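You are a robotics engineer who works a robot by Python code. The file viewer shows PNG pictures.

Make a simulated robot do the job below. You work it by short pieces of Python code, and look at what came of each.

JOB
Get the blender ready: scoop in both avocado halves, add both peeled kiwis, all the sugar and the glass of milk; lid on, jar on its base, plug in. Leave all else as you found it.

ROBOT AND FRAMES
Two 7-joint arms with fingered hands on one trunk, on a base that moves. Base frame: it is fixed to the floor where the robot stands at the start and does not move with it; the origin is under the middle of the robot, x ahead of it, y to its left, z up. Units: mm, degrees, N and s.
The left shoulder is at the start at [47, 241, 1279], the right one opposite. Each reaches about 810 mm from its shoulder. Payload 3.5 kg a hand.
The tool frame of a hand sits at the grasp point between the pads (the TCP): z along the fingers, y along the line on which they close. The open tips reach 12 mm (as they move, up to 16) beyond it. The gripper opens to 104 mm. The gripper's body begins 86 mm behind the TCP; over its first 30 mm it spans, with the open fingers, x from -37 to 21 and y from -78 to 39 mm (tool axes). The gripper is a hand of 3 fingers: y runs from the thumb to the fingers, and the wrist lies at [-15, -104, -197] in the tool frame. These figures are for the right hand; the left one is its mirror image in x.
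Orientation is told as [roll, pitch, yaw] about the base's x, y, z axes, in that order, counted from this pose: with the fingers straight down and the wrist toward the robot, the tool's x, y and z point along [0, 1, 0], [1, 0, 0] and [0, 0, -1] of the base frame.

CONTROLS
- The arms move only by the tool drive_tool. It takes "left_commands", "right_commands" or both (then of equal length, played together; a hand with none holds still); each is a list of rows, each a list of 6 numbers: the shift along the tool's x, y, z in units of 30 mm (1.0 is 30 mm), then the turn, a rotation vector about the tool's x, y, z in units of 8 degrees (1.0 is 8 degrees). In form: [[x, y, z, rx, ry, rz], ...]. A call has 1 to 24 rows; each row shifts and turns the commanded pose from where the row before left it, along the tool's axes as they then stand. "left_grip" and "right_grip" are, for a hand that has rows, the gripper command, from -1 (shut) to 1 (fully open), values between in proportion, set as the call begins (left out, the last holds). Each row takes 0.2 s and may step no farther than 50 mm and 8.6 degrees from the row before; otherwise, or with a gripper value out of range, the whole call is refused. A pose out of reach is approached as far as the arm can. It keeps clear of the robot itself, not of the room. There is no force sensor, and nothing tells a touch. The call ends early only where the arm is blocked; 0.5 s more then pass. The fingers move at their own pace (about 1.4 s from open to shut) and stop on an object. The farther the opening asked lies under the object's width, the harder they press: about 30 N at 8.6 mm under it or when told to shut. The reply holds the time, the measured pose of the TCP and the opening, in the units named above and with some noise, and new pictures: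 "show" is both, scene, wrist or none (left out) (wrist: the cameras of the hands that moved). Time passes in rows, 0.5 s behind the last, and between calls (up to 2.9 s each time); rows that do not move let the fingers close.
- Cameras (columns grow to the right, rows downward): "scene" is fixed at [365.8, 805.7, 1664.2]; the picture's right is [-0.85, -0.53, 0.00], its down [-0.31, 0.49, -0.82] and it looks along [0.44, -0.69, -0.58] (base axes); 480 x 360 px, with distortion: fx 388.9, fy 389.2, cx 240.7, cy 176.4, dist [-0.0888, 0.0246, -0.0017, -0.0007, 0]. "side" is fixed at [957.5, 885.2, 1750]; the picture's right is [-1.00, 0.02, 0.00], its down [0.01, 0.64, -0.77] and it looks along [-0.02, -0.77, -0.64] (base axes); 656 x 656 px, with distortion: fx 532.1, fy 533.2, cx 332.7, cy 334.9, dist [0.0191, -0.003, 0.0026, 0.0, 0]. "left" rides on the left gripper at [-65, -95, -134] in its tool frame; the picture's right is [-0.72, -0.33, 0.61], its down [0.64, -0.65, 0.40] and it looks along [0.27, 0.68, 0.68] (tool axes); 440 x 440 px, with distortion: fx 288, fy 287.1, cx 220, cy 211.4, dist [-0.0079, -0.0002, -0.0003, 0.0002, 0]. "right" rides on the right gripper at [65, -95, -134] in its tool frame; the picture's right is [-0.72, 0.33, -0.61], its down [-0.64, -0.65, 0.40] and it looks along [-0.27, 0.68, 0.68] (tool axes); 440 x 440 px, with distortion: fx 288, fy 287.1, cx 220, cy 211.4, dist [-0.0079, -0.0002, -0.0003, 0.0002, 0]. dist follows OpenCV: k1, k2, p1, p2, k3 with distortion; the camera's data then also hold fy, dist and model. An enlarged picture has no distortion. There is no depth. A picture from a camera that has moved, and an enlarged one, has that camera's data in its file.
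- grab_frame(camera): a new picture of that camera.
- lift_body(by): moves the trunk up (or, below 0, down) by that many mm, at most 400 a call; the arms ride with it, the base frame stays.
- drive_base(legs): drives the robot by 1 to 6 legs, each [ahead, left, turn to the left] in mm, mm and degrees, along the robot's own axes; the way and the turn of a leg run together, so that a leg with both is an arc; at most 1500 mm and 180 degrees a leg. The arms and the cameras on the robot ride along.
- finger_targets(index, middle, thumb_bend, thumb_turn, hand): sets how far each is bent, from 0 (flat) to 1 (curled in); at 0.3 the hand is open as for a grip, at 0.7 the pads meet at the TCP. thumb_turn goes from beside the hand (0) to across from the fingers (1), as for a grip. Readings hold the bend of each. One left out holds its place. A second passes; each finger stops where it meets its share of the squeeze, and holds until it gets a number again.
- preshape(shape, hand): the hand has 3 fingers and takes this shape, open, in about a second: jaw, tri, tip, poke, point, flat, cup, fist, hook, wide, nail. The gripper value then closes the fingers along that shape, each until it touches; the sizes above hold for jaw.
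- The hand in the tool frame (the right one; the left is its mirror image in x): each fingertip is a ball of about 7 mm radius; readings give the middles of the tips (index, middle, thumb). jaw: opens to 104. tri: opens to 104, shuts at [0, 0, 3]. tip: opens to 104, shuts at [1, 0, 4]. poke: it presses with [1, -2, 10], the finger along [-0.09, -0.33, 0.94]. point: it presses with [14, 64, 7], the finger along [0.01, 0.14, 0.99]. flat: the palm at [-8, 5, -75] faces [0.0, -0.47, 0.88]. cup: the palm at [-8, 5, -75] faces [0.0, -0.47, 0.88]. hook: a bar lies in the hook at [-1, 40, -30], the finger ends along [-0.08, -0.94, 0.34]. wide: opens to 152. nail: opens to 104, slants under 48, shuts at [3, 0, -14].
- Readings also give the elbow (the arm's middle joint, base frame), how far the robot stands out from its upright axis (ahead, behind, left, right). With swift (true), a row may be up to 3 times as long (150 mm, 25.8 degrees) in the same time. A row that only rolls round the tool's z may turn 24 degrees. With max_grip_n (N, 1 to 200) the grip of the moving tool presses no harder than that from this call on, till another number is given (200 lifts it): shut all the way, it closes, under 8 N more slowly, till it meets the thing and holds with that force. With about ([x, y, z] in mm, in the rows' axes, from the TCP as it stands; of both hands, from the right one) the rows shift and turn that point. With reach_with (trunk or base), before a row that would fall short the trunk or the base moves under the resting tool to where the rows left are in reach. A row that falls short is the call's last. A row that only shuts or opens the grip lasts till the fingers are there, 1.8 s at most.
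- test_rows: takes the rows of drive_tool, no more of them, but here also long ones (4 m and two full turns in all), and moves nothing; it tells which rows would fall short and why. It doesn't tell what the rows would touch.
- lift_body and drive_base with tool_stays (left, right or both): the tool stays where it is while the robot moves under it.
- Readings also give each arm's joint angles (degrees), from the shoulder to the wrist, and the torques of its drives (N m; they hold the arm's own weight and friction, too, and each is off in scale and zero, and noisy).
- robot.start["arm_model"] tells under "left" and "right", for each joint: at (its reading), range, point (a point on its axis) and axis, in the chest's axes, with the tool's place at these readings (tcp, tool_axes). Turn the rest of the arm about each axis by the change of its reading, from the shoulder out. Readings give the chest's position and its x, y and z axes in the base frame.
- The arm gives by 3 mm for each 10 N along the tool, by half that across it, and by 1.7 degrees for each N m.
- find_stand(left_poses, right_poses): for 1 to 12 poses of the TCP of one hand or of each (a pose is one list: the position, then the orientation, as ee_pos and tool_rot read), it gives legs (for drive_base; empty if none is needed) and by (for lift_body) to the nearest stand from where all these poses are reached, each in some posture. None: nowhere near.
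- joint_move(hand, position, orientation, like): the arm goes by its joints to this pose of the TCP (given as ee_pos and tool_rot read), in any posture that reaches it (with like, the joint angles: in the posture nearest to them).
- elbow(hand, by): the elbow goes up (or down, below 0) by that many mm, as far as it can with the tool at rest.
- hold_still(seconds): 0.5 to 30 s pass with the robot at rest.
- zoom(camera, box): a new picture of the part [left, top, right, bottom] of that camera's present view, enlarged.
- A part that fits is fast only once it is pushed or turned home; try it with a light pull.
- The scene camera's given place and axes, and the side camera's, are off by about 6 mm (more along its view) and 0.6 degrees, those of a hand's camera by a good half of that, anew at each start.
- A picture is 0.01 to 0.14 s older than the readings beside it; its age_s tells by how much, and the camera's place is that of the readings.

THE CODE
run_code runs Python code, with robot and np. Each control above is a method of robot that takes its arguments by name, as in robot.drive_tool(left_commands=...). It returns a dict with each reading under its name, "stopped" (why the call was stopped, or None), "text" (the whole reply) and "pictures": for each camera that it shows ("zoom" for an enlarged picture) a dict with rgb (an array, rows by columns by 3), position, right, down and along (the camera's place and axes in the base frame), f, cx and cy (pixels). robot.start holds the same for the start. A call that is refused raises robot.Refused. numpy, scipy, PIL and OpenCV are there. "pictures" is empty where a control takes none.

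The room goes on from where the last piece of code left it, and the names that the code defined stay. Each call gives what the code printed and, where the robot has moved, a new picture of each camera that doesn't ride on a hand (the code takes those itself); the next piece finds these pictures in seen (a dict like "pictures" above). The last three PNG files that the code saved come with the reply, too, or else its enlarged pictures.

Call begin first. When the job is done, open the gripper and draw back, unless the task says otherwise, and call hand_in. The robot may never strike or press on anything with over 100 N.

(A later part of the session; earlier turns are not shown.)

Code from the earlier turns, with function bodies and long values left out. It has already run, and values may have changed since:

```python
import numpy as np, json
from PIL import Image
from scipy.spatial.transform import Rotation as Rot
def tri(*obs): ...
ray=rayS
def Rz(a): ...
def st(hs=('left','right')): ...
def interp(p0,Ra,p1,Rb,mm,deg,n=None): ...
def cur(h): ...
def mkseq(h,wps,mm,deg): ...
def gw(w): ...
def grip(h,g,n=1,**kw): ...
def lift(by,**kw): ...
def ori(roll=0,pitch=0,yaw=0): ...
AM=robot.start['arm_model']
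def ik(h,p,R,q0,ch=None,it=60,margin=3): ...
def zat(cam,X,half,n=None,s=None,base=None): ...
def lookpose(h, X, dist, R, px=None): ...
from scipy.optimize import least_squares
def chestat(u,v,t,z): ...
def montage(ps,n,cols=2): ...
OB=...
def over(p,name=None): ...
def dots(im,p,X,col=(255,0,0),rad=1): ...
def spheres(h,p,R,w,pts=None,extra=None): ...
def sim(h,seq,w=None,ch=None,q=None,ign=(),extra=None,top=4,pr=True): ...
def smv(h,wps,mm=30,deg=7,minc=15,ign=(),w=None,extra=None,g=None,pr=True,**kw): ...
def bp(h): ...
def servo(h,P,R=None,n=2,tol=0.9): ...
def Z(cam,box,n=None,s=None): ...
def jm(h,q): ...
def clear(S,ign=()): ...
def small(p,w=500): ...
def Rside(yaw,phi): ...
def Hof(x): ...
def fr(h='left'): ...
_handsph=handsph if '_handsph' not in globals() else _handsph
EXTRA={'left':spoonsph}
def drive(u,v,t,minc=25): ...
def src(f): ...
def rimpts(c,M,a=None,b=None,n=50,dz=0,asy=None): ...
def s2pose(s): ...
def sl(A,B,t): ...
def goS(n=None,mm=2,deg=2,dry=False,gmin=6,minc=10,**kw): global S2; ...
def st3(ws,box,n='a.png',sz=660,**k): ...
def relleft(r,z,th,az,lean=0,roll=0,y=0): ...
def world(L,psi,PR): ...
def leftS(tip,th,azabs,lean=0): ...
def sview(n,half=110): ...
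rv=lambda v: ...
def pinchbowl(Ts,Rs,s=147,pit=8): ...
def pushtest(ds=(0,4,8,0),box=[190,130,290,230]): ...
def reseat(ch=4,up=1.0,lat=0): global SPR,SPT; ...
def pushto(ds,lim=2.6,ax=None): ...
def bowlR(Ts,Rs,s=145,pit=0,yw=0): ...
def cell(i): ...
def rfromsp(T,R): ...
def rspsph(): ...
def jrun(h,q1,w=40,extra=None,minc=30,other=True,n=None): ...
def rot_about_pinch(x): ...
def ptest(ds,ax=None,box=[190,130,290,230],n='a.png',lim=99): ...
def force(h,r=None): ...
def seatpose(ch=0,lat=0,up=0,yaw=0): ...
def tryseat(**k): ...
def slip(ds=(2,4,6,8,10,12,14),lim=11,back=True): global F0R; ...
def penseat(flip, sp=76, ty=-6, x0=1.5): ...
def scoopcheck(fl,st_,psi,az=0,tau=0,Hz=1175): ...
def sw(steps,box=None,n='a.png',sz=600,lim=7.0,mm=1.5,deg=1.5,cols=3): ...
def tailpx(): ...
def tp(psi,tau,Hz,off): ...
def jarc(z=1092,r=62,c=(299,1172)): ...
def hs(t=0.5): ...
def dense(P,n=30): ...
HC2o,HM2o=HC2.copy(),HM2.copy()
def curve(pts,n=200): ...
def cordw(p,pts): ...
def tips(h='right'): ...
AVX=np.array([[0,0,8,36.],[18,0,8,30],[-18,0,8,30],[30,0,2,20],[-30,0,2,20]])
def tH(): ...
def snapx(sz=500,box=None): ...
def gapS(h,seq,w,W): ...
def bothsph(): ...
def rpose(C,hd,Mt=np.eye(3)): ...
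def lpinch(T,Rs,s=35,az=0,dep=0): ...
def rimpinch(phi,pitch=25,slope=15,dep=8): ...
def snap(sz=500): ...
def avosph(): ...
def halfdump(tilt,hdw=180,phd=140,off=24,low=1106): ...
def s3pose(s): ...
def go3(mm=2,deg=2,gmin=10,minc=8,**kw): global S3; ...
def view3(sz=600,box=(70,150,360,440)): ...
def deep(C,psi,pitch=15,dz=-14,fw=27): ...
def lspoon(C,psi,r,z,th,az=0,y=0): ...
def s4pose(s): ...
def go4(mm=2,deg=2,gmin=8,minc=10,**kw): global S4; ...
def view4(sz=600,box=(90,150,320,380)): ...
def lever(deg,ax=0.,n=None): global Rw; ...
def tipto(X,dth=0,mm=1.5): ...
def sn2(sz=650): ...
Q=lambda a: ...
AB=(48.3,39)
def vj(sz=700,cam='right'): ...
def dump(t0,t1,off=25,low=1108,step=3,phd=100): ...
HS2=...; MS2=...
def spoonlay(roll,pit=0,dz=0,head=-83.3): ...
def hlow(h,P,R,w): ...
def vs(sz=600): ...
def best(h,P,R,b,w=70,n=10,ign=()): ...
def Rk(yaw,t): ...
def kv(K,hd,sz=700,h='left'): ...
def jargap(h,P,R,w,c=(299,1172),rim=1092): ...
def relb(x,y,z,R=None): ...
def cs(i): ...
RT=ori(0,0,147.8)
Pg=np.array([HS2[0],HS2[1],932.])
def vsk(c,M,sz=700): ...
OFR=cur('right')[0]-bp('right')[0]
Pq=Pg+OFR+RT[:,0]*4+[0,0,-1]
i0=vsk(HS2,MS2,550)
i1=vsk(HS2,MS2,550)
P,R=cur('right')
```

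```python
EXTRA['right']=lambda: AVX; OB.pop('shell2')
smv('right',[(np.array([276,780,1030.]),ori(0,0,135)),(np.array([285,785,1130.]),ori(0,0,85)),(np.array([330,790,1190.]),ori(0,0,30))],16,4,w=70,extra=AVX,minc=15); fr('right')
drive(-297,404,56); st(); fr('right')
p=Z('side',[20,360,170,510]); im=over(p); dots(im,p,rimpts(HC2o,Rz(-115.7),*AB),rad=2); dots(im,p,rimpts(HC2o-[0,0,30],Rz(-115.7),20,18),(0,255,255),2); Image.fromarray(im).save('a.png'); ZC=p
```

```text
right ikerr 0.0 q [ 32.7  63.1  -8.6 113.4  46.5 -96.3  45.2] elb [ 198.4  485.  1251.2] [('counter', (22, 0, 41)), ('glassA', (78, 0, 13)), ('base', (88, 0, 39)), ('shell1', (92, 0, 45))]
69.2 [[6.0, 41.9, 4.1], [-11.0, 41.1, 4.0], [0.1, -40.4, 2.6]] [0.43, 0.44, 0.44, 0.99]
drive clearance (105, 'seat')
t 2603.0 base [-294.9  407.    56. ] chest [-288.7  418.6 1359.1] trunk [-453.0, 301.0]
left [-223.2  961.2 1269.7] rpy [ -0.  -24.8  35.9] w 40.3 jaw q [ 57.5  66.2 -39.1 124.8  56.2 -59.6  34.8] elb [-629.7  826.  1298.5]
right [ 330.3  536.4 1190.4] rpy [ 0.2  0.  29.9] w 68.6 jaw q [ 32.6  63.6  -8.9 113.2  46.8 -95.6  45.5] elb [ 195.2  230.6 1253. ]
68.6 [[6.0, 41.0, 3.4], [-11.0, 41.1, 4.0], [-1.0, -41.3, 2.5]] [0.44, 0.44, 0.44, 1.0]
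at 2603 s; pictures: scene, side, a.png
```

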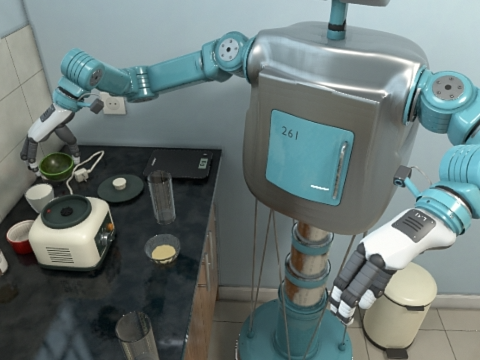

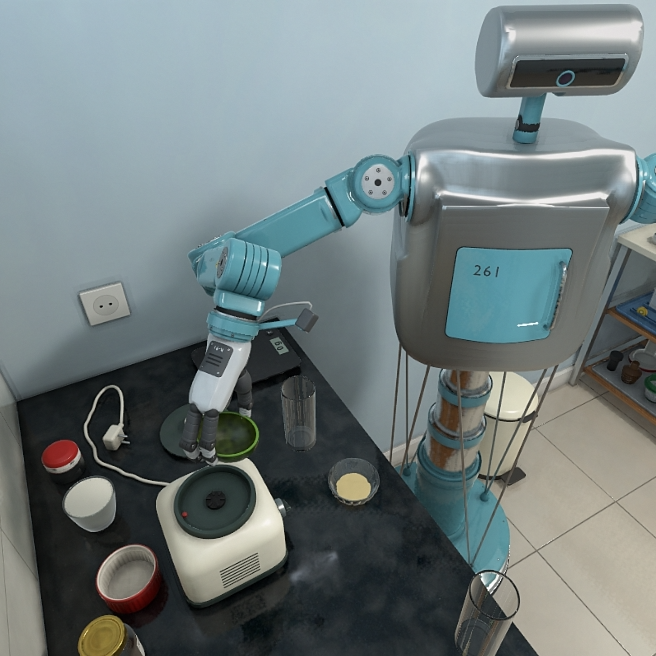

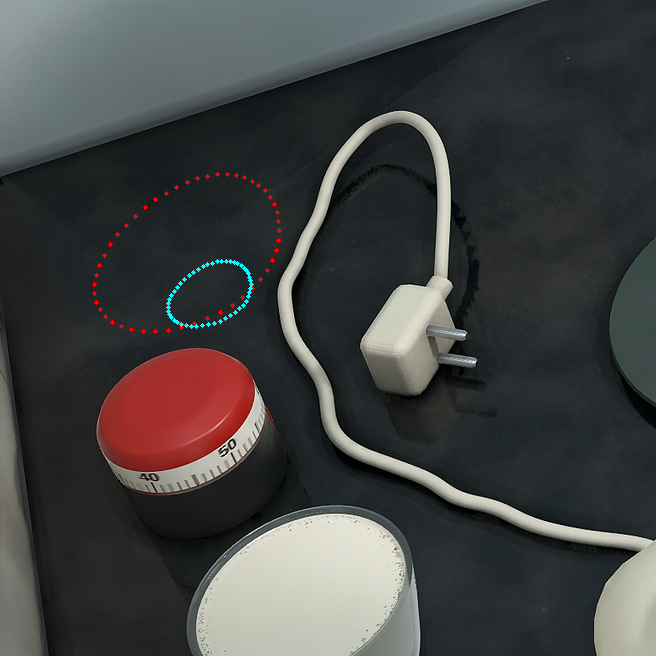

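```python
smv('right',[(np.array([400,330,1170.]),ori(0,0,-5)),(np.array([450,220,1130.]),ori(0,0,-20))],16,4,w=70,extra=AVX,minc=20)
lift(-90,tool_stays='right'); st(['right'])
RG2=ori(0,0,-25); Pq=np.array([532,100,931.5])+RG2[:,0]*4
smv('right',[(np.array([500,135,1090.]),RG2),(Pq+[0,0,80],RG2),(Pq+[0,0,30],RG2)],14,4,w=70,extra=AVX,minc=10); servo('right',Pq+[0,0,30],n=1); fr('right')
montage([small(zat('side',HC2o,60),600),vsk(HC2o,Rz(-115.7),600)],'a.png')
```

```text
right ikerr 0.0 q [-16.6  55.3  52.6  96.3  27.8 -93.3  43.8] elb [ 120.2  128.3 1207.9] [('side', (78, 21, 54)), ('seat', (96, 6, 41)), ('back', (112, 21, 13)), ('base', (122, 10, 41))]
t 2609.8 base [-294.8  406.9   56. ] chest [-278.8  431.2 1268.6] trunk [-363.0, 391.0]
right [ 449.8  219.9 1130.4] rpy [ -0.2   0.  -19.9] w 67.7 jaw q [ -13.3   63.2   62.    97.4   32.2 -104.9   39.2] elb [ 151.9  137.8 1155.9]
right ikerr 0.3 q [ -8.3  61.   50.4  54.2  29.6 -64.9  28.3] elb [ 153.8  151.5 1139.3] [('counter', (16, 18, 41)), ('back', (24, 18, 13)), ('timer', (29, 18, 44)), ('socket', (55, 18, 47))]
at [533.8 103.2 961.8] err [ 0.1 -0.4  0.3]
67.1 [[7.2, 40.5, 4.7], [-11.0, 41.1, 4.0], [-0.4, -41.6, 3.1]] [0.44, 0.44, 0.44, 1.0]
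at 2615 s; pictures: scene, side, a.png
```

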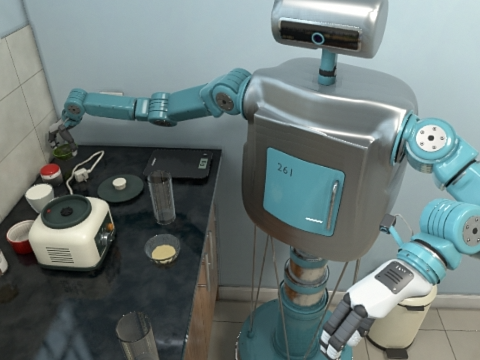

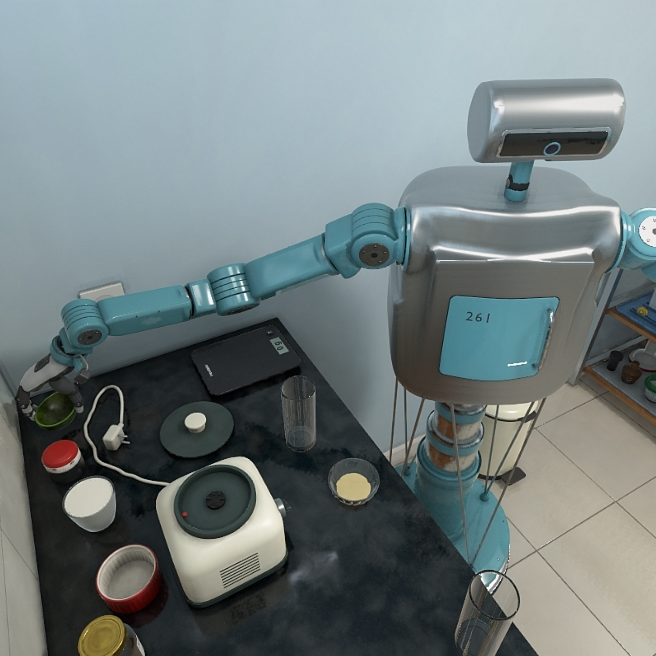

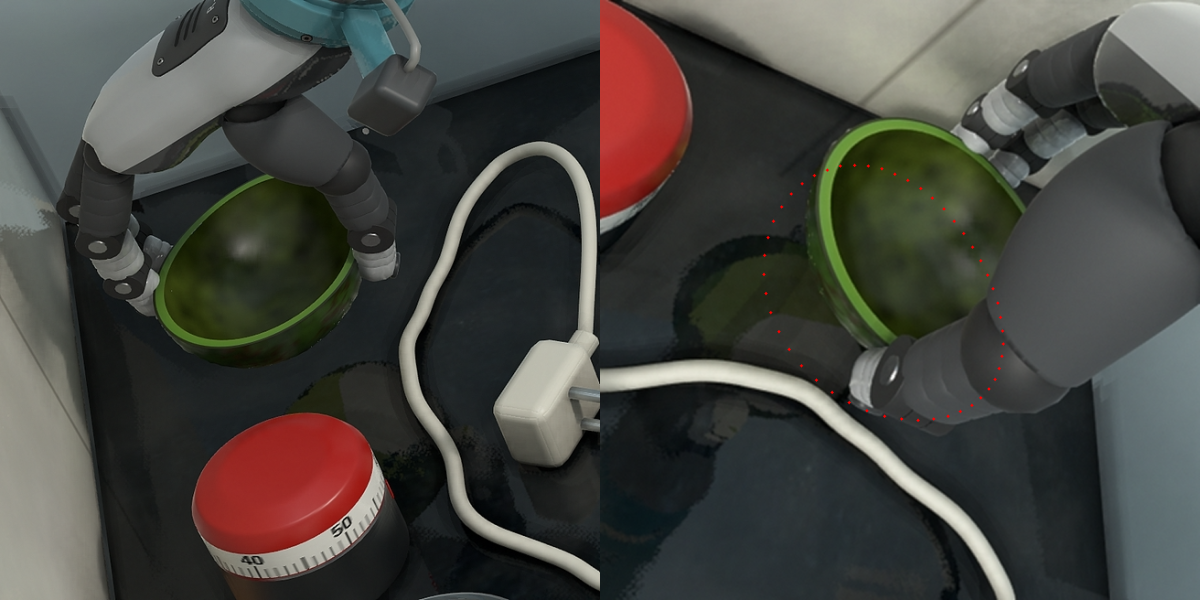

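```python
P,R=cur('right'); smv('right',[(P+[0,0,-20],R),(P+[0,0,-31],R)],5,3,w=70,minc=5,pr=False)
grip('right',gw(76),3); grip('right',gw(90),3); hs(.5); EXTRA.pop('right'); i0=vsk(HC2o,Rz(-115.7),600)
P,R=cur('right'); smv('right',[(P+[0,0,40],R),(P+[-15,15,110],R)],8,3,w=90,minc=5); OB['shell2']=[532,100,48,936]
montage([i0,vsk(HC2o,Rz(-115.7),600),small(zat('side',HC2o,60),600)],'a.png',3)
```

```text
right ikerr 0.2 q [-12.6  62.5  60.2  68.   28.5 -80.1  29.4] elb [ 151.4  139.9 1151.5] [('back', (20, 4, 13)), ('counter', (28, 0, 9)), ('socket', (55, 2, 42)), ('timer', (64, 0, 28))]
at 2623 s; pictures: scene, side, a.png
```

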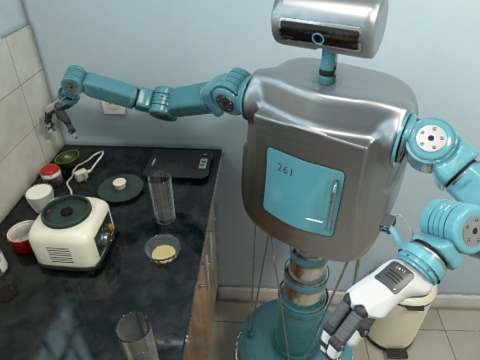

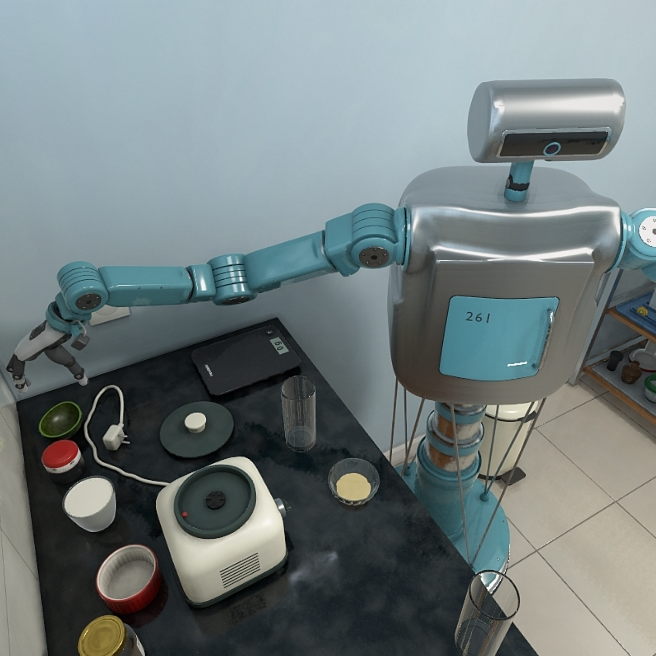

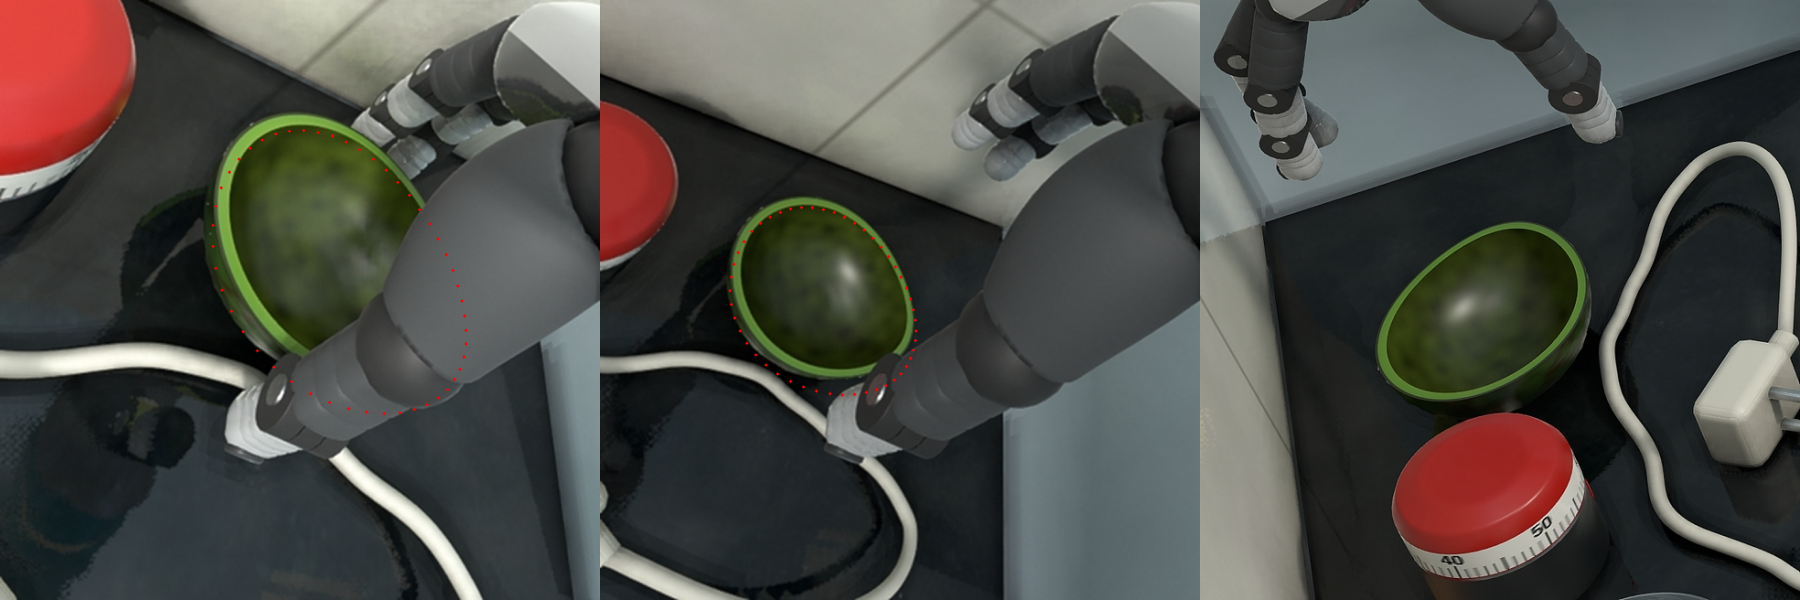

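```python
smv('right',[(np.array([460,200,1110.]),ori(0,0,-10))],20,5,w=30,g=gw(30))
MK=np.array([530,344,940.])
def look(h,X,dist,R,half,n,px=None,w=30,**kw):
    P=lookpose(h,X,dist,R,px); smv(h,[(P,R)],22,5,w=w,**kw); hs(.5); return zat(h,X,half,n)
for yaw,pit in ((0,-10),(20,-15),(30,-25)):
    R=ori(0,pit,yaw); P=lookpose('right',MK,300,R,(110,215)); print(P.round(),end=' '); sim('right',mkseq('right',[(P,R)],20,5),w=30)
M0=zat('side',MK,42,'c.png')
```

```text
right ikerr 0.0 q [-15.7  59.8  66.7  93.7  36.  -97.2  26.1] elb [ 139.8  131.8 1142.6] [('back', (57, 0, 13)), ('side', (83, 6, 49)), ('socket', (92, 0, 36)), ('timer', (100, 0, 9))]
[ 450.  279. 1051.] right ikerr 0.0 q [-17.   48.9  54.3 107.9  29.8 -82.   31.3] elb [ 102.8  134.8 1095.1] [('milk', (78, 4, 9)), ('side', (81, 0, 49)), ('back', (110, 0, 13)), ('timer', (111, 4, 19))]
[ 468.  253. 1044.] right ikerr 0.0 q [-17.4  44.5  64.4  97.9  48.5 -68.7  -2.6] elb [  86.1  132.4 1082.2] [('milk', (77, 6, 9)), ('side', (79, 4, 49)), ('timer', (93, 6, 19)), ('back', (105, 1, 13))]
[ 471.  235. 1027.] right ikerr 0.0 q [-17.1  38.3  69.9  91.5  64.9 -59.5 -28.3] elb [  62.5  136.4 1061.5] [('socket', (61, 9, 38)), ('milk', (76, 9, 9)), ('timer', (77, 9, 19)), ('side', (77, 3, 49))]
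at 2625 s; pictures: scene, side, c.png
```

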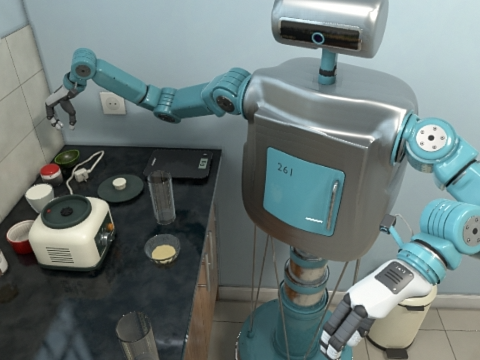

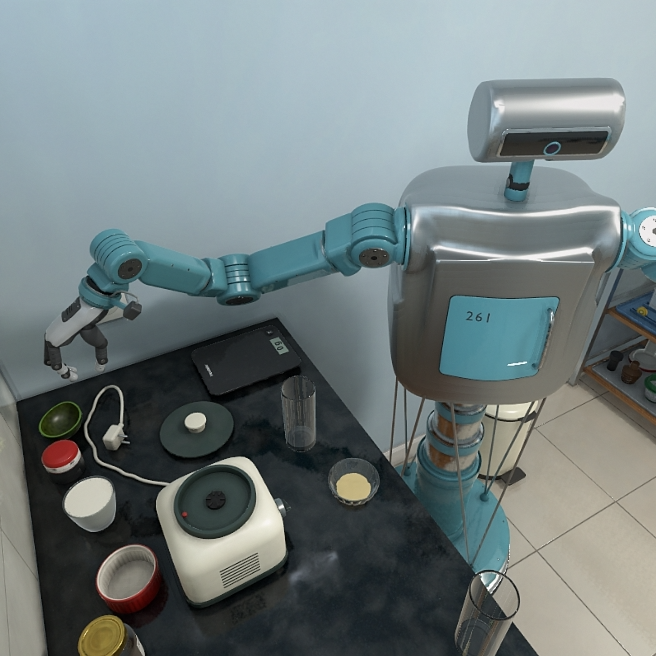

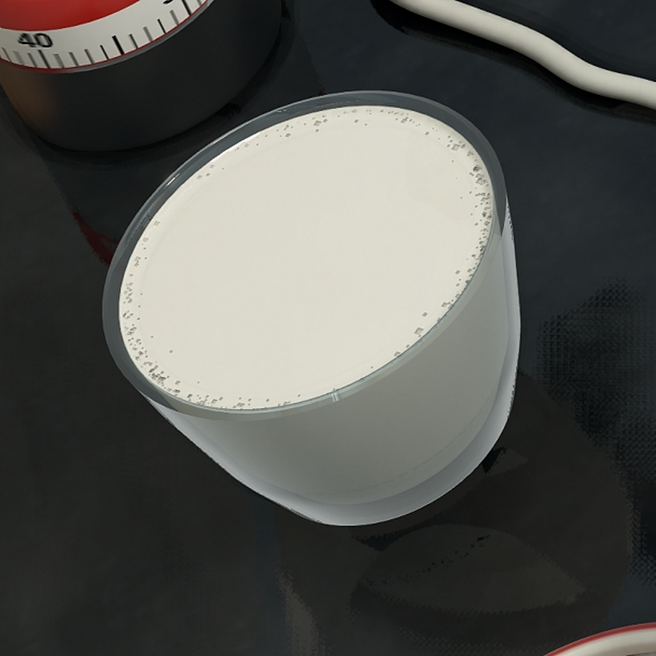

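```python
M1=look('right',MK,300,ori(0,-10,0),62,'a.png',(110,215))
M2=look('right',MK,300,ori(0,-32,25),62,'b.png',(110,215)); print(M1['position'],M2['position'])
```

```text
right ikerr 0.0 q [-17.   48.9  54.3 107.9  29.8 -82.   31.3] elb [ 102.8  134.8 1095.1] [('milk', (78, 4, 9)), ('side', (81, 0, 49)), ('back', (110, 0, 13)), ('timer', (111, 4, 19))]
right ikerr 0.1 q [-30.9  33.   65.3  99.6  66.3 -38.6 -19.1] elb [  12.7  101.7 1068.2] [('side', (44, 6, 49)), ('milk', (74, 4, 9)), ('timer', (76, 6, 19)), ('socket', (85, 6, 38))]
[ 333.1  340.8 1165.1] [ 289.4  229.2 1075. ]
at 2629 s; pictures: scene, side, a.png, b.png
```

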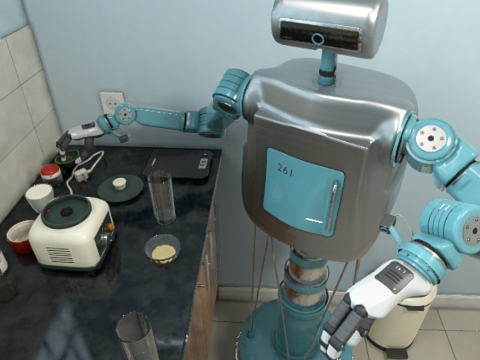

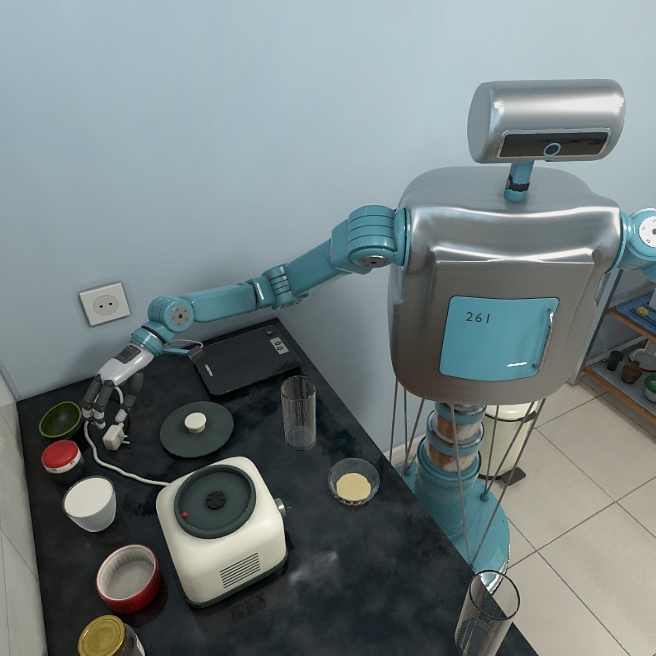

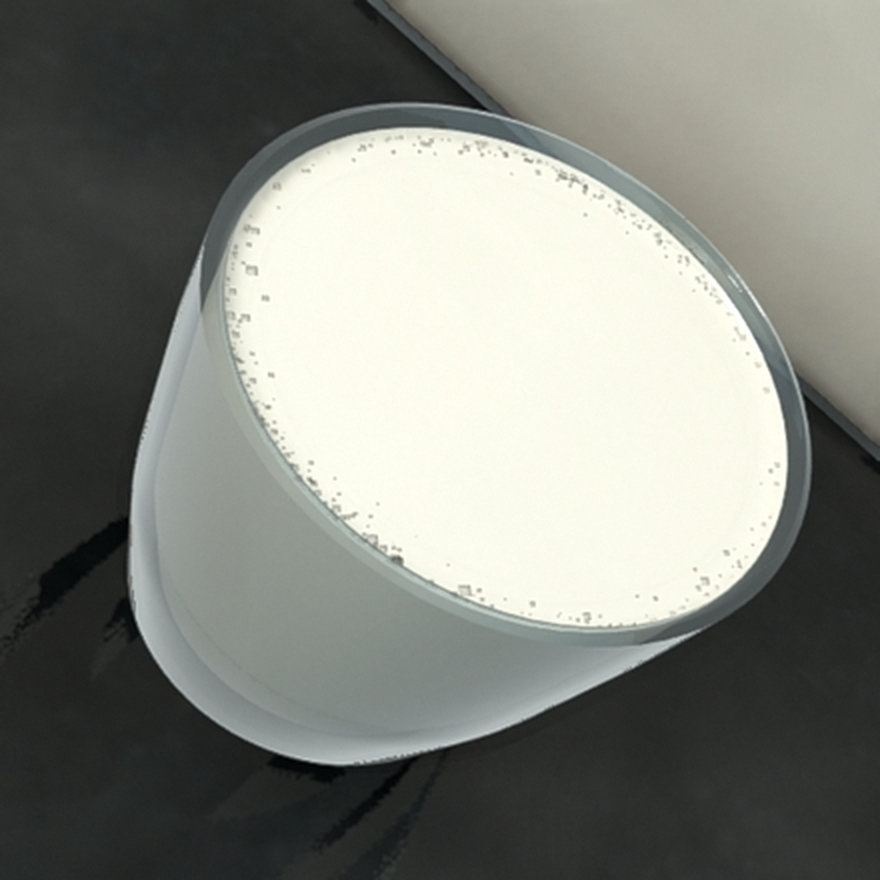

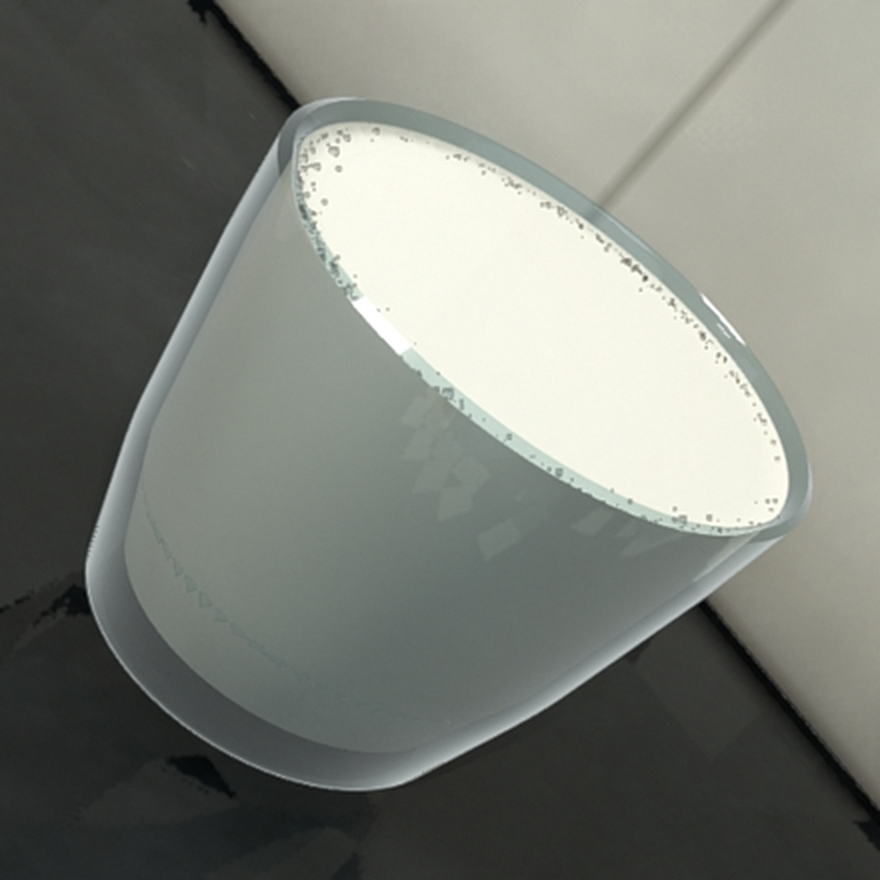

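```python
def circ(c,r,n=120,M=np.eye(3)): t=np.linspace(0,2*np.pi,n); return np.array(c,float)+r*(np.outer(np.cos(t),M[:,0])+np.outer(np.sin(t),M[:,1]))
def fitcirc(obs,x0,fix={}):
    def mk(x):
        x=np.array(x,float)
        for k_,v in fix.items(): x[k_]=v
        return x
    def f(x):
        y=mk(x); r=[]
        for p,P in obs:
            for u,v in P:
                o,w=ray(p,u,v); X=o+w*(y[2]-o[2])/w[2]; d=X[:2]-y[:2]; n=np.r_[d/np.linalg.norm(d),0]; t=np.cross([0,0,1.],n); m=np.cross(w,t); m/=np.linalg.norm(m)
                r.append((np.linalg.norm(d)-y[3])*abs(n@m))
        return np.r_[r,(x-np.array(x0))*1e-3]
    s=least_squares(f,np.array(x0,float),loss='soft_l1',f_scale=.5); return mk(s.x).round(1),np.sqrt(np.mean(s.fun[:-4]**2)).round(2)
o1=[(203,250),(225,190),(280,135),(350,107),(420,102),(510,118),(600,160),(690,225),(760,305),(802,395),(810,480),(785,555),(735,610),(680,637),(610,646),(520,634),(430,597),(340,540),(265,465),(215,370),(202,300)]
o2=[(280,132),(300,107),(340,97),(410,105),(500,140),(590,195),(680,270),(750,350),(795,425),(811,490),(795,528),(750,544),(680,535),(600,505),(500,445),(400,360),(325,270),(283,190)]
o0=[(103,320),(115,260),(155,195),(215,140),(290,102),(370,90),(440,102),(490,145),(507,205),(495,260),(460,315),(400,368),(330,405),(250,421),(180,412),(125,375)]
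print('rim',fitcirc([(M1,o1),(M2,o2)],[530,344,970,42]),fitcirc([(M1,o1),(M2,o2),(M0,o0)],[530,344,970,42]))
m1=[(240,215),(290,160),(360,132),(430,127),(510,143),(600,185),(680,245),(745,320),(783,410),(786,480),(765,550),(720,597)]
m2=[(300,150),(325,127),(360,121),(420,128),(500,162),(590,218),(670,285),(735,360),(775,430),(790,485)]
print('milk',fitcirc([(M1,m1),(M2,m2)],[530,344,968,39]))
b1=[(131,590),(155,655),(210,715),(270,750),(340,766)]; b2=[(87,590),(110,650),(170,715),(240,765),(310,787),(370,791)]
print('foot',fitcirc([(M1,b1),(M2,b2)],[530,344,903,32],fix={2:902}))
```

```text
rim (array([526.6, 341.4, 967. ,  40.9]), np.float64(0.41)) (array([527.4, 341.9, 966.1,  41. ]), np.float64(0.75))
milk (array([526.1, 341.2, 966.1,  37.7]), np.float64(0.43))
foot (array([527.2, 341.4, 902. ,  26.7]), np.float64(0.4))
at 2629 s; pictures: none, as the robot has not moved
```

```python
OB['milk']=[526.7,341.4,42,968]; MK=np.array([526.7,341.4,967.])
P,R=cur('right'); smv('right',[(P+[-20,30,110],ori(0,-10,25))],22,5,w=30)
SE=np.array([365,505,1035.])
S1=look('right',SE,280,ori(0,15,45),95,'a.png',(110,215)); S0=zat('side',SE,60,'b.png'); print(S1['position']); st(['right'])
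```

```text
right ikerr 0.1 q [-39.4  56.4  78.5 103.9  64.5 -75.3   7.4] elb [  98.4   84.3 1159.8] [('side', (28, 3, 49)), ('milk', (87, 0, 9)), ('socket', (91, 0, 38)), ('timer', (93, 0, 19))]
right ikerr 0.0 q [-43.4  95.4  63.3  86.9  88.1 -83.7  12.5] elb [ 205.   187.2 1293.4] [('side', (40, 0, 49)), ('seat', (92, 7, 9)), ('base', (118, 5, 9)), ('back', (145, 0, 13))]
[ 312.3  449.7 1304.5]
t 2633.8 base [-294.8  406.9   56. ] chest [-280.1  430.2 1268.5] trunk [-363.0, 391.0]
right [ 398.8  445.  1150.3] rpy [ 0.1 14.9 44.6] w 30.9 jaw q [-41.1  95.4  60.8  86.7  88.2 -83.4  12.7] elb [ 205.8  185.7 1292.5]
at 2634 s; pictures: scene, side, a.png, b.png
```

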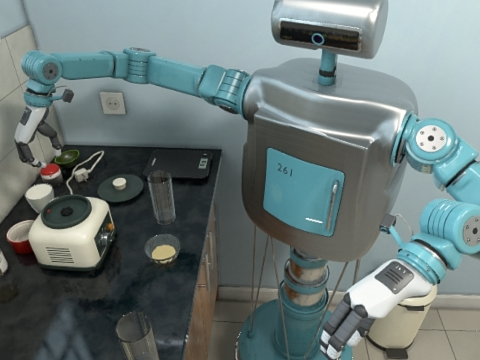

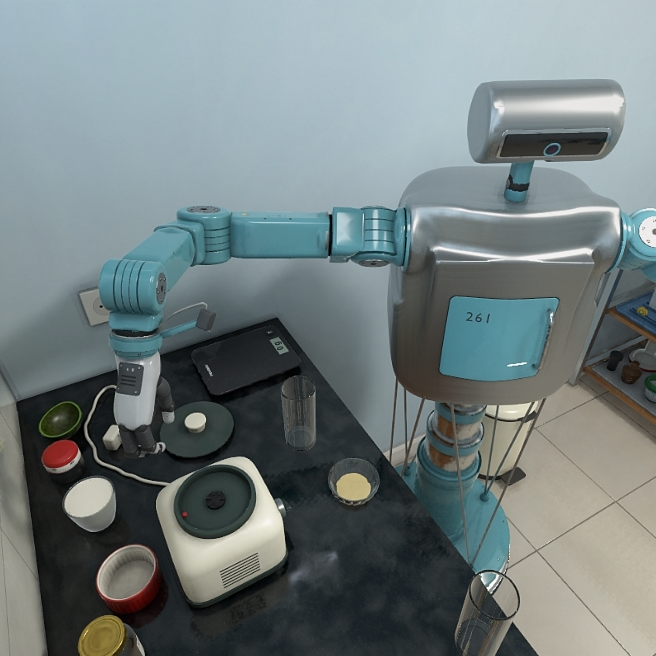

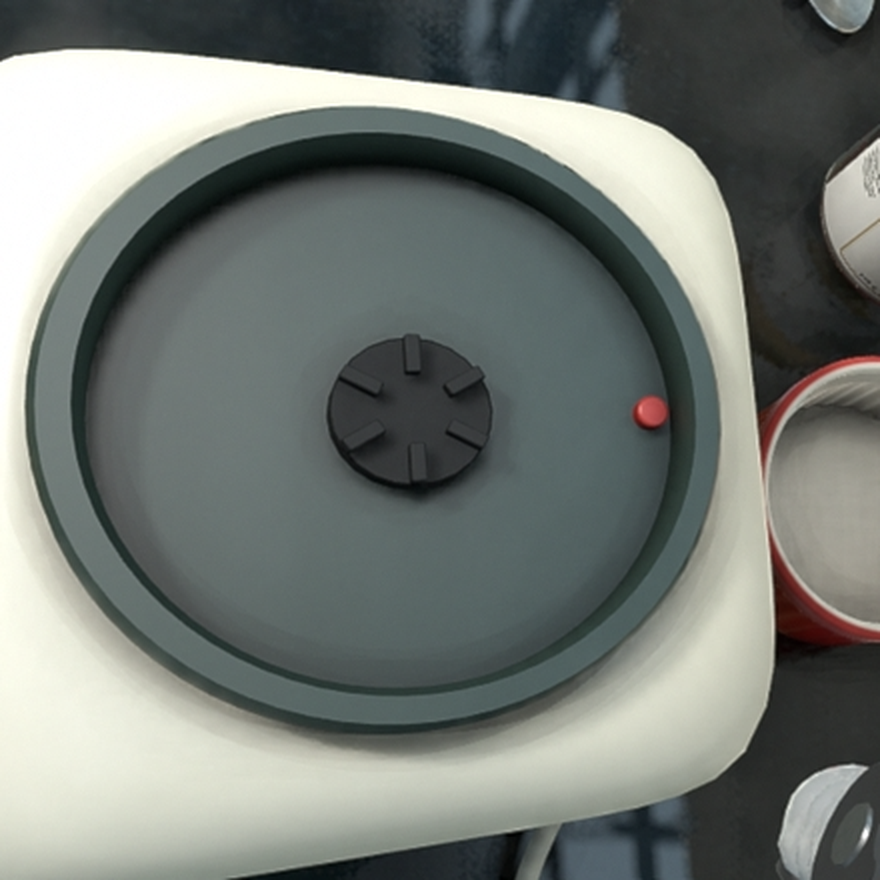

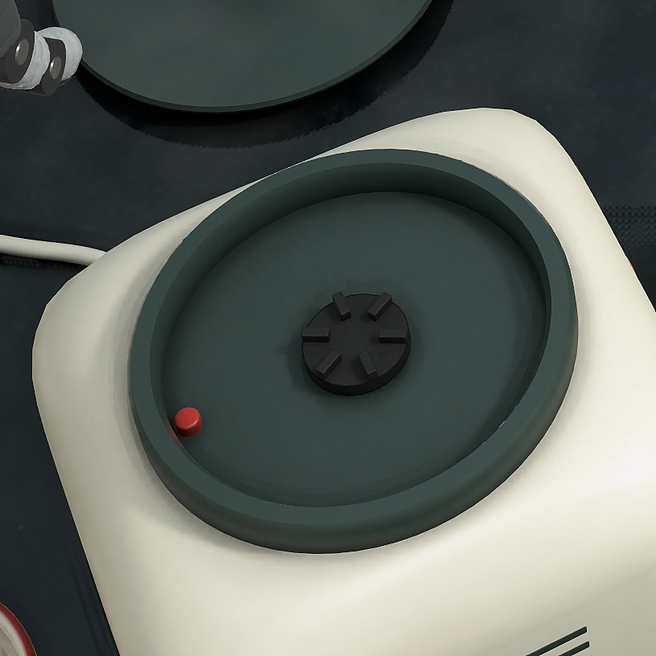

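```python
i1=[(72,400),(90,300),(150,215),(240,157),(350,133),(450,143),(550,185),(630,255),(682,340),(697,430),(670,530),(600,615),(500,670),(380,695),(270,675),(170,615),(100,520)]
i0=[(150,355),(170,290),(215,235),(290,188),(380,165),(460,178),(520,220),(550,290),(535,370),(485,440),(410,490),(320,507),(240,490),(175,440)]
print('inner top',fitcirc([(S1,i1),(S0,i0)],[365,505,1040,52]))
f1=[(90,370),(130,275),(200,205),(290,170),(380,166),(480,185),(570,235),(640,315),(670,400),(655,500),(590,600),(500,662),(380,688)]
f0=[(180,320),(225,255),(300,207),(380,192),(450,205),(510,250),(540,305)]
print('floor',fitcirc([(S1,f1),(S0,f0)],[365,505,1030,52]))
print('pin',tri((S1,651,410),(S0,188,419)),'coupling',tri((S1,413,408),(S0,355,336)))
SG=np.array([130,549,925.])
P,R=cur('right'); smv('right',[(np.array([300,560,1170.]),ori(0,15,70))],22,5,w=30); st(['right']); G1=zat('right',SG,60,'a.png'); G0=zat('side',SG,36,'b.png')
```

```text
inner top (array([ 359.8,  511.8, 1040.3,   54.9]), np.float64(0.52))
floor (array([ 360.1,  511.9, 1030.7,   52.6]), np.float64(0.68))
pin (array([ 408.4,  509.1, 1032.2]), [0.3, 0.3]) coupling (array([ 359.9,  511.7, 1035.8]), [0.3, 0.3])
right ikerr 0.0 q [-45.  109.4  62.1  95.6 100.1 -77.4   9.1] elb [ 217.5  244.5 1336.7] [('seat', (96, 0, 19)), ('base', (126, 0, 19)), ('side', (147, 0, 49)), ('back', (171, 0, 36))]
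t 2635.7 base [-294.9  406.8   56. ] chest [-279.2  431.8 1267.3] trunk [-363.0, 391.0]
right [ 302.1  559.4 1170.1] rpy [ 0.1 15.  69.7] w 30.9 jaw q [-44.  109.2  61.2  95.6 100.3 -77.5   9.1] elb [ 217.7  244.8 1336.4]
out of view -45.71090642664615 245.204773640089
at 2636 s; pictures: scene, side, b.png
```

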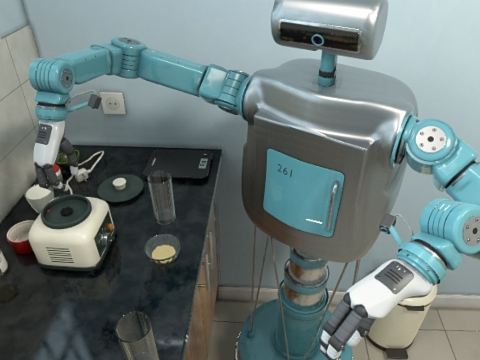

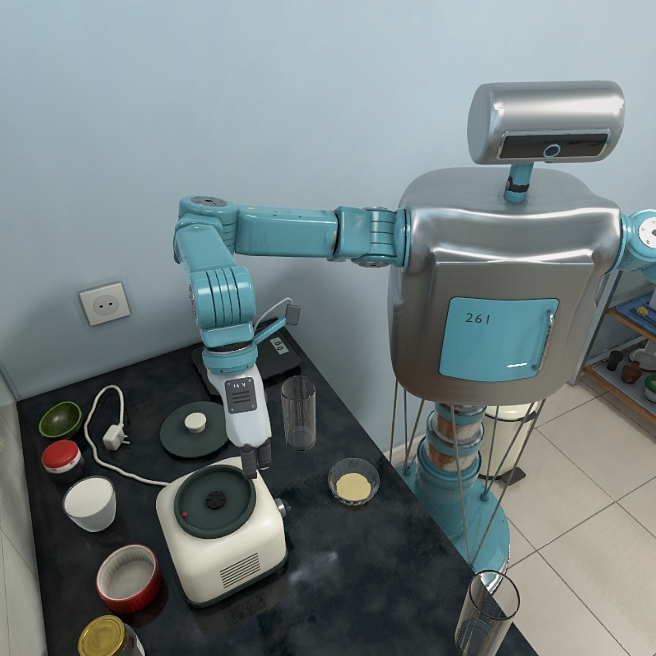

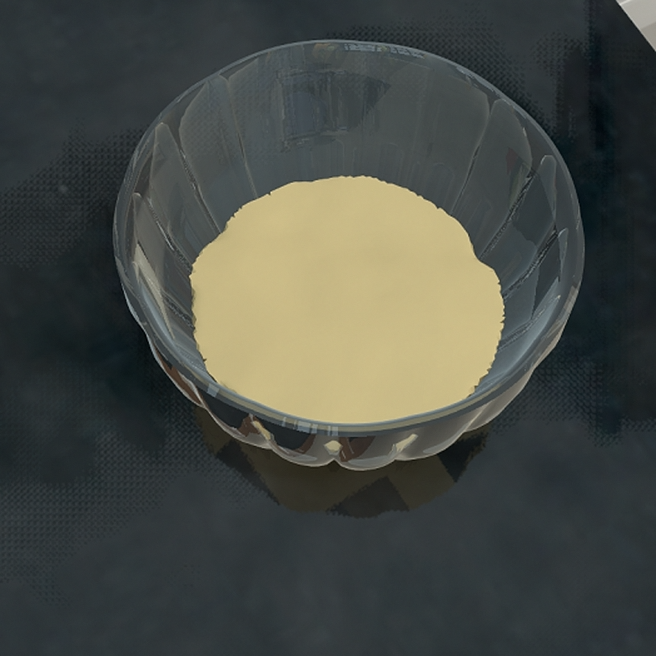

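```python
SEAT=np.array([360,511.8,1030.3]); OB['seat']=[360,512,64,1040]; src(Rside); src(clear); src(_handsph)
def glassgap(R,dz,w,back=3):
    S=_handsph('right',w); X=S[:,:3]@R.T-back*R[:,2]+[0,0,dz]; zz=np.linspace(-60,0,21); rw=41+zz*0.155
    r=np.hypot(X[:,0],X[:,1]); d=np.array([np.hypot(a-rw,b-zz).min() for a,b in zip(r,X[:,2])])-S[:,3]; i=np.argsort(d)[:8]; return [(int(j),round(d[j])) for j in i], round((X[:,2]-S[:,3]).min()+66)
for pit in (10,20,30,40):
    for w in (74,104): print(pit,w,glassgap(Rside(30,pit),-22,w))
```

```text
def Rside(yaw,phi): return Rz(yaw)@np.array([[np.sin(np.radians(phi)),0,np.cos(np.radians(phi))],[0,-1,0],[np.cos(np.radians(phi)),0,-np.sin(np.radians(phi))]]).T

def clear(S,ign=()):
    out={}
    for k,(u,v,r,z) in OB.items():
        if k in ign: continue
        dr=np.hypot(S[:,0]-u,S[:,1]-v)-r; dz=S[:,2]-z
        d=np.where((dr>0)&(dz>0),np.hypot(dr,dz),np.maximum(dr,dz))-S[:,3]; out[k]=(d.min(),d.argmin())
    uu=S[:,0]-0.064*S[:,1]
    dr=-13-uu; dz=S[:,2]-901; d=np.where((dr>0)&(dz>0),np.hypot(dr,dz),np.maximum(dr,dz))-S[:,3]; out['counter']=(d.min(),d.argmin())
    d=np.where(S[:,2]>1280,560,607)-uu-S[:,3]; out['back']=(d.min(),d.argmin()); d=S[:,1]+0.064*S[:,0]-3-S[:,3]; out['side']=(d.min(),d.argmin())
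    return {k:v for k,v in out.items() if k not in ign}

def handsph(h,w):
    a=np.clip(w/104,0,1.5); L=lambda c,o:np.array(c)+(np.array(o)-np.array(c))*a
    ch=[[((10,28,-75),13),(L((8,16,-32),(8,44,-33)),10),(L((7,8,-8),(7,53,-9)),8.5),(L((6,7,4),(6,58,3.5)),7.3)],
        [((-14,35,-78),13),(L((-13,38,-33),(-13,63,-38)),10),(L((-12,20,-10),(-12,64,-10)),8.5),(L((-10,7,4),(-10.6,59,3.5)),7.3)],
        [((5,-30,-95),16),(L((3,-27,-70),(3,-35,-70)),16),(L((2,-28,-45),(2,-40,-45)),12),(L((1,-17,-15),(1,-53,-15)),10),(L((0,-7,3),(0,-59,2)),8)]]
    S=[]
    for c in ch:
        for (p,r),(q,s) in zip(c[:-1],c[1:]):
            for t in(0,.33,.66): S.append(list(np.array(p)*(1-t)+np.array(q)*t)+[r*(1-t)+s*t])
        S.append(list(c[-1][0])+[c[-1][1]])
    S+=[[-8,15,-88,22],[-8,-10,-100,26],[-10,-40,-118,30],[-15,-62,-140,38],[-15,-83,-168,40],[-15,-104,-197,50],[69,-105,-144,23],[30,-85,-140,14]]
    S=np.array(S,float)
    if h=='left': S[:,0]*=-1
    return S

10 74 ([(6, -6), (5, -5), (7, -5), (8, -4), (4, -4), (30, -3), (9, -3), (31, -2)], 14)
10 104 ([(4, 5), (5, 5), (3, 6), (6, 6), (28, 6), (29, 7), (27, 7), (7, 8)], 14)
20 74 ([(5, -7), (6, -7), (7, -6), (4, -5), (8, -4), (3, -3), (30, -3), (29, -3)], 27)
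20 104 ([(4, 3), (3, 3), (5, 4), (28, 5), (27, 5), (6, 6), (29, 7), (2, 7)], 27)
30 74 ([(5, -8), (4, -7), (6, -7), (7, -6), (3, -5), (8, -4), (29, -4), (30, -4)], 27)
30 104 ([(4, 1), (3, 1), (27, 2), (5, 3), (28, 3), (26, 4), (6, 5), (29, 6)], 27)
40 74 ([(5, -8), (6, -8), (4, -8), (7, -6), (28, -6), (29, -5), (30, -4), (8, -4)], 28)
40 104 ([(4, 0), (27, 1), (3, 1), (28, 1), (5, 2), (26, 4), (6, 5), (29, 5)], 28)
at 2636 s; pictures: none, as the robot has not moved
```

```python
for pit,dz,bk in ((18,-27,7),(18,-30,9),(12,-27,8)): print(pit,dz,bk,glassgap(Rside(30,pit),dz,72,bk))
def gpose(C,M,hd,pit=18,dz=-27,back=7):
    R=M@Rside(hd,pit); return np.array(C,float)+M@[0,0,dz]-back*R[:,2],R
def pourC(J,t,pd,rimz=1075):
    d=Rz(pd)[:,0]; M=Rot.from_rotvec(Rz(pd)[:,1]*np.radians(t)).as_matrix(); tr=np.radians(t)
    s=np.interp(t,[0,30,60,90,120],[20,8,-8,-18,-14]); foot=66*np.cos(tr)-14*np.sin(tr)
    L=np.array([J[0],J[1],rimz+12+max(foot,0)])+d*s
    return L-M@(d*41),M
OBs=dict(OB)
def evalmilk(b,hd,J,hd2,beta,pit=18,pr=False,q0=None):
    for k_ in ('jar','spout','jhandle','milk'): OB.pop(k_,None)
    OB['jar']=[J[0],J[1],63,1076]; ch=chestat(*b); I=np.eye(3)
    P0,R_=gpose(MK,I,hd,pit); C,M=pourC(J,0,hd2+beta); P2,R2=gpose(C,I,hd2,pit)
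    seq=[(P0-R_[:,2]*70,R_),(P0,R_),(P0+[0,0,80],R_),(P0+[-20,0,180],R_)]+interp(P0+[-20,0,180],R_,P2,R2,80,15)+[gpose(*pourC(J,t,hd2+beta),hd2,pit) for t in range(10,121,10)]
    q=np.array(q0 if q0 is not None else [10,40,20,90,40,-50,20.]); mj=99; mc=(999,''); em=0; s6=99; n0=len(seq)-12
    for i,(P,R) in enumerate(seq):
        q,e,ea,pts=ik('right',P,R,q,ch); em=max(em,e+3*ea); mj=min(mj,jm('right',q)); s6=min(s6,abs(q[5]))
        mc=min(mc,min((round(v[0]),k_) for k_,v in clear(spheres('right',P,R,74,pts),('counter',)).items()))
        if pr: print(i,P.round(),q.round(),pts[3].round())
    OB.clear(); OB.update(OBs); return round(em),round(mj),round(s6),mc
import time; t0=time.time(); res=[]
for b in ((-297,404,56,1270),(-293,470,45,1280),(-290,520,30,1290),(-290,520,56,1290)):
  for hd in (25,40):
    for hd2,beta in ((50,90),(75,90),(75,60),(60,45),(60,-90),(90,-90),(60,0),(90,-45),(90,45)):
        r_=evalmilk(b,hd,(275,720),hd2,beta); 
        if r_[0]<2: res.append((min(r_[1],r_[2],r_[3][0]),b,hd,hd2,beta,r_))
print(time.time()-t0)
for r_ in sorted(res,key=lambda x:-x[0])[:25]: print(r_)
```

```text
18 -27 7 ([(6, -6), (5, -5), (7, -5), (8, -4), (4, -3), (9, -3), (31, -2), (30, -2)], 23)
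18 -30 9 ([(6, -5), (7, -4), (5, -4), (8, -4), (9, -2), (31, -1), (4, -1), (32, -1)], 20)
12 -27 8 ([(6, -5), (7, -5), (8, -4), (5, -3), (9, -3), (31, -2), (32, -2), (30, -1)], 17)
16.084407091140747
(-22, (-290, 520, 30, 1290), 40, 75, 60, (0, 3, 14, (-22, 'glassB')))
(-22, (-290, 520, 30, 1290), 40, 60, 45, (0, 3, 14, (-22, 'glassB')))
(-22, (-290, 520, 30, 1290), 40, 60, -90, (0, 3, 14, (-22, 'glassB')))
(-22, (-290, 520, 30, 1290), 40, 90, -90, (0, 3, 14, (-22, 'glassB')))
(-22, (-290, 520, 30, 1290), 40, 90, 45, (0, 4, 14, (-22, 'glassB')))
(-27, (-290, 520, 30, 1290), 40, 50, 90, (0, 3, 14, (-27, 'glassB')))
(-35, (-293, 470, 45, 1280), 40, 75, 60, (0, 3, 21, (-35, 'glassB')))
(-35, (-293, 470, 45, 1280), 40, 60, 45, (0, 3, 21, (-35, 'glassB')))
(-35, (-293, 470, 45, 1280), 40, 60, -90, (0, 3, 21, (-35, 'glassB')))
(-35, (-293, 470, 45, 1280), 40, 90, 45, (0, 11, 21, (-35, 'glassB')))
(-35, (-290, 520, 56, 1290), 40, 75, 60, (0, 4, 19, (-35, 'glassB')))
(-35, (-290, 520, 56, 1290), 40, 90, 45, (0, 4, 19, (-35, 'glassB')))
(-36, (-290, 520, 56, 1290), 40, 50, 90, (0, 4, 19, (-36, 'glassB')))
(-38, (-297, 404, 56, 1270), 40, 60, 45, (0, 3, 24, (-38, 'glassB')))
(-39, (-297, 404, 56, 1270), 40, 75, 60, (0, 3, 24, (-39, 'glassB')))
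(-39, (-297, 404, 56, 1270), 40, 60, -90, (0, 3, 24, (-39, 'glassB')))
(-39, (-293, 470, 45, 1280), 40, 90, -90, (0, 3, 21, (-39, 'glassB')))
(-40, (-297, 404, 56, 1270), 40, 90, 45, (0, 13, 24, (-40, 'glassB')))
(-41, (-293, 470, 45, 1280), 40, 50, 90, (0, 3, 21, (-41, 'glassB')))
(-49, (-290, 520, 30, 1290), 40, 75, 90, (0, 3, 5, (-49, 'glassB')))
(-50, (-290, 520, 56, 1290), 40, 90, -90, (0, 3, 19, (-50, 'glassB')))
(-52, (-297, 404, 56, 1270), 40, 50, 90, (0, 3, 24, (-52, 'glassB')))
(-52, (-297, 404, 56, 1270), 40, 90, -90, (0, 3, 24, (-52, 'glassB')))
(-56, (-293, 470, 45, 1280), 40, 75, 90, (0, 3, 1, (-56, 'glassB')))
(-58, (-297, 404, 56, 1270), 40, 75, 90, (0, 3, 1, (-58, 'glassB')))
at 2636 s; pictures: none, as the robot has not moved
```

```python
print(evalmilk((-297,404,56,1270),35,(275,720),70,45,pr=True,q0=[-30,33,65,100,66,-38,-19]))
print(chestat(-297,404,56,1270), AM['right']['range'])
```

```text
0 [467. 299. 964.] [ 21.  -3.  77. 102.  22. -33.  40.] [ -8. 380. 979.]
1 [521. 338. 942.] [ 28.   3.  74.  85.  18. -24.  38.] [ 36. 393. 995.]
2 [ 521.  338. 1022.] [ 36.   2.  76.  98.   8. -39.  40.] [  54.  427. 1016.]
3 [ 501.  338. 1122.] [ 45.   3.  73. 114.  -2. -57.  41.] [  78.  456. 1045.]
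4 [ 465.  397. 1123.] [ 44.  -6.  69. 121.  -2. -59.  40.] [  39.  481. 1041.]
5 [ 428.  457. 1124.] [ 43. -14.  65. 126.  -2. -60.  39.] [  -1.  502. 1042.]
6 [ 391.  516. 1125.] [ 37. -20.  55. 129.  -5. -60.  44.] [ -40.  499. 1031.]
7 [ 355.  576. 1126.] [ 28. -19.  39. 130. -11. -60.  57.] [ -62.  468. 1009.]
8 [ 318.  635. 1127.] [ 24. -20.  28. 129. -16. -59.  64.] [ -77.  460. 1004.]
9 [ 282.  695. 1128.] [ 22. -20.  18. 126. -20. -58.  69.] [ -84.  459. 1003.]
10 [ 285.  688. 1133.] [ 24. -17.  15. 127. -24. -63.  64.] [ -69.  458. 1002.]
11 [ 287.  682. 1137.] [ 25. -14.  12. 127. -28. -66.  58.] [ -54.  456. 1002.]
12 [ 289.  678. 1139.] [ 26. -12.   9. 126. -33. -69.  53.] [ -42.  455. 1002.]
13 [ 291.  674. 1139.] [ 27.  -9.   6. 126. -36. -72.  48.] [ -30.  451. 1002.]
14 [ 292.  672. 1138.] [ 27.  -7.   3. 124. -40. -73.  43.] [ -20.  448. 1002.]
15 [ 293.  671. 1135.] [ 27.  -5.  -0. 123. -44. -74.  38.] [ -11.  443. 1001.]
16 [ 292.  672. 1131.] [ 27.  -3.  -4. 120. -49. -75.  34.] [  -4.  439. 1001.]
17 [ 291.  675. 1128.] [ 28.  -1.  -8. 118. -53. -75.  29.] [   2.  437. 1001.]
18 [ 289.  679. 1133.] [ 29.   0. -11. 115. -56. -76.  24.] [  11.  439. 1005.]
19 [ 285.  688. 1136.] [ 31.   1. -15. 112. -60. -77.  19.] [  17.  443. 1009.]
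20 [ 280.  697. 1138.] [ 32.   2. -19. 108. -63. -78.  14.] [  23.  447. 1013.]
21 [ 276.  707. 1139.] [ 33.   3. -22. 104. -66. -78.   9.] [  28.  450. 1016.]
(0, 3, 24, (-59, 'glassB'))
(array([-279.1,  430.5, 1270. ]), array([[ 0.6, -0.8,  0. ],
       [ 0.8,  0.6,  0.1],
       [-0.1,  0. ,  1. ]])) [[-66.0, 170.0], [-23.0, 147.0], [-147.0, 147.0], [2.0, 144.0], [-164.0, 164.0], [-115.0, 115.0], [-172.0, 172.0]]
at 2636 s; pictures: none, as the robot has not moved
```

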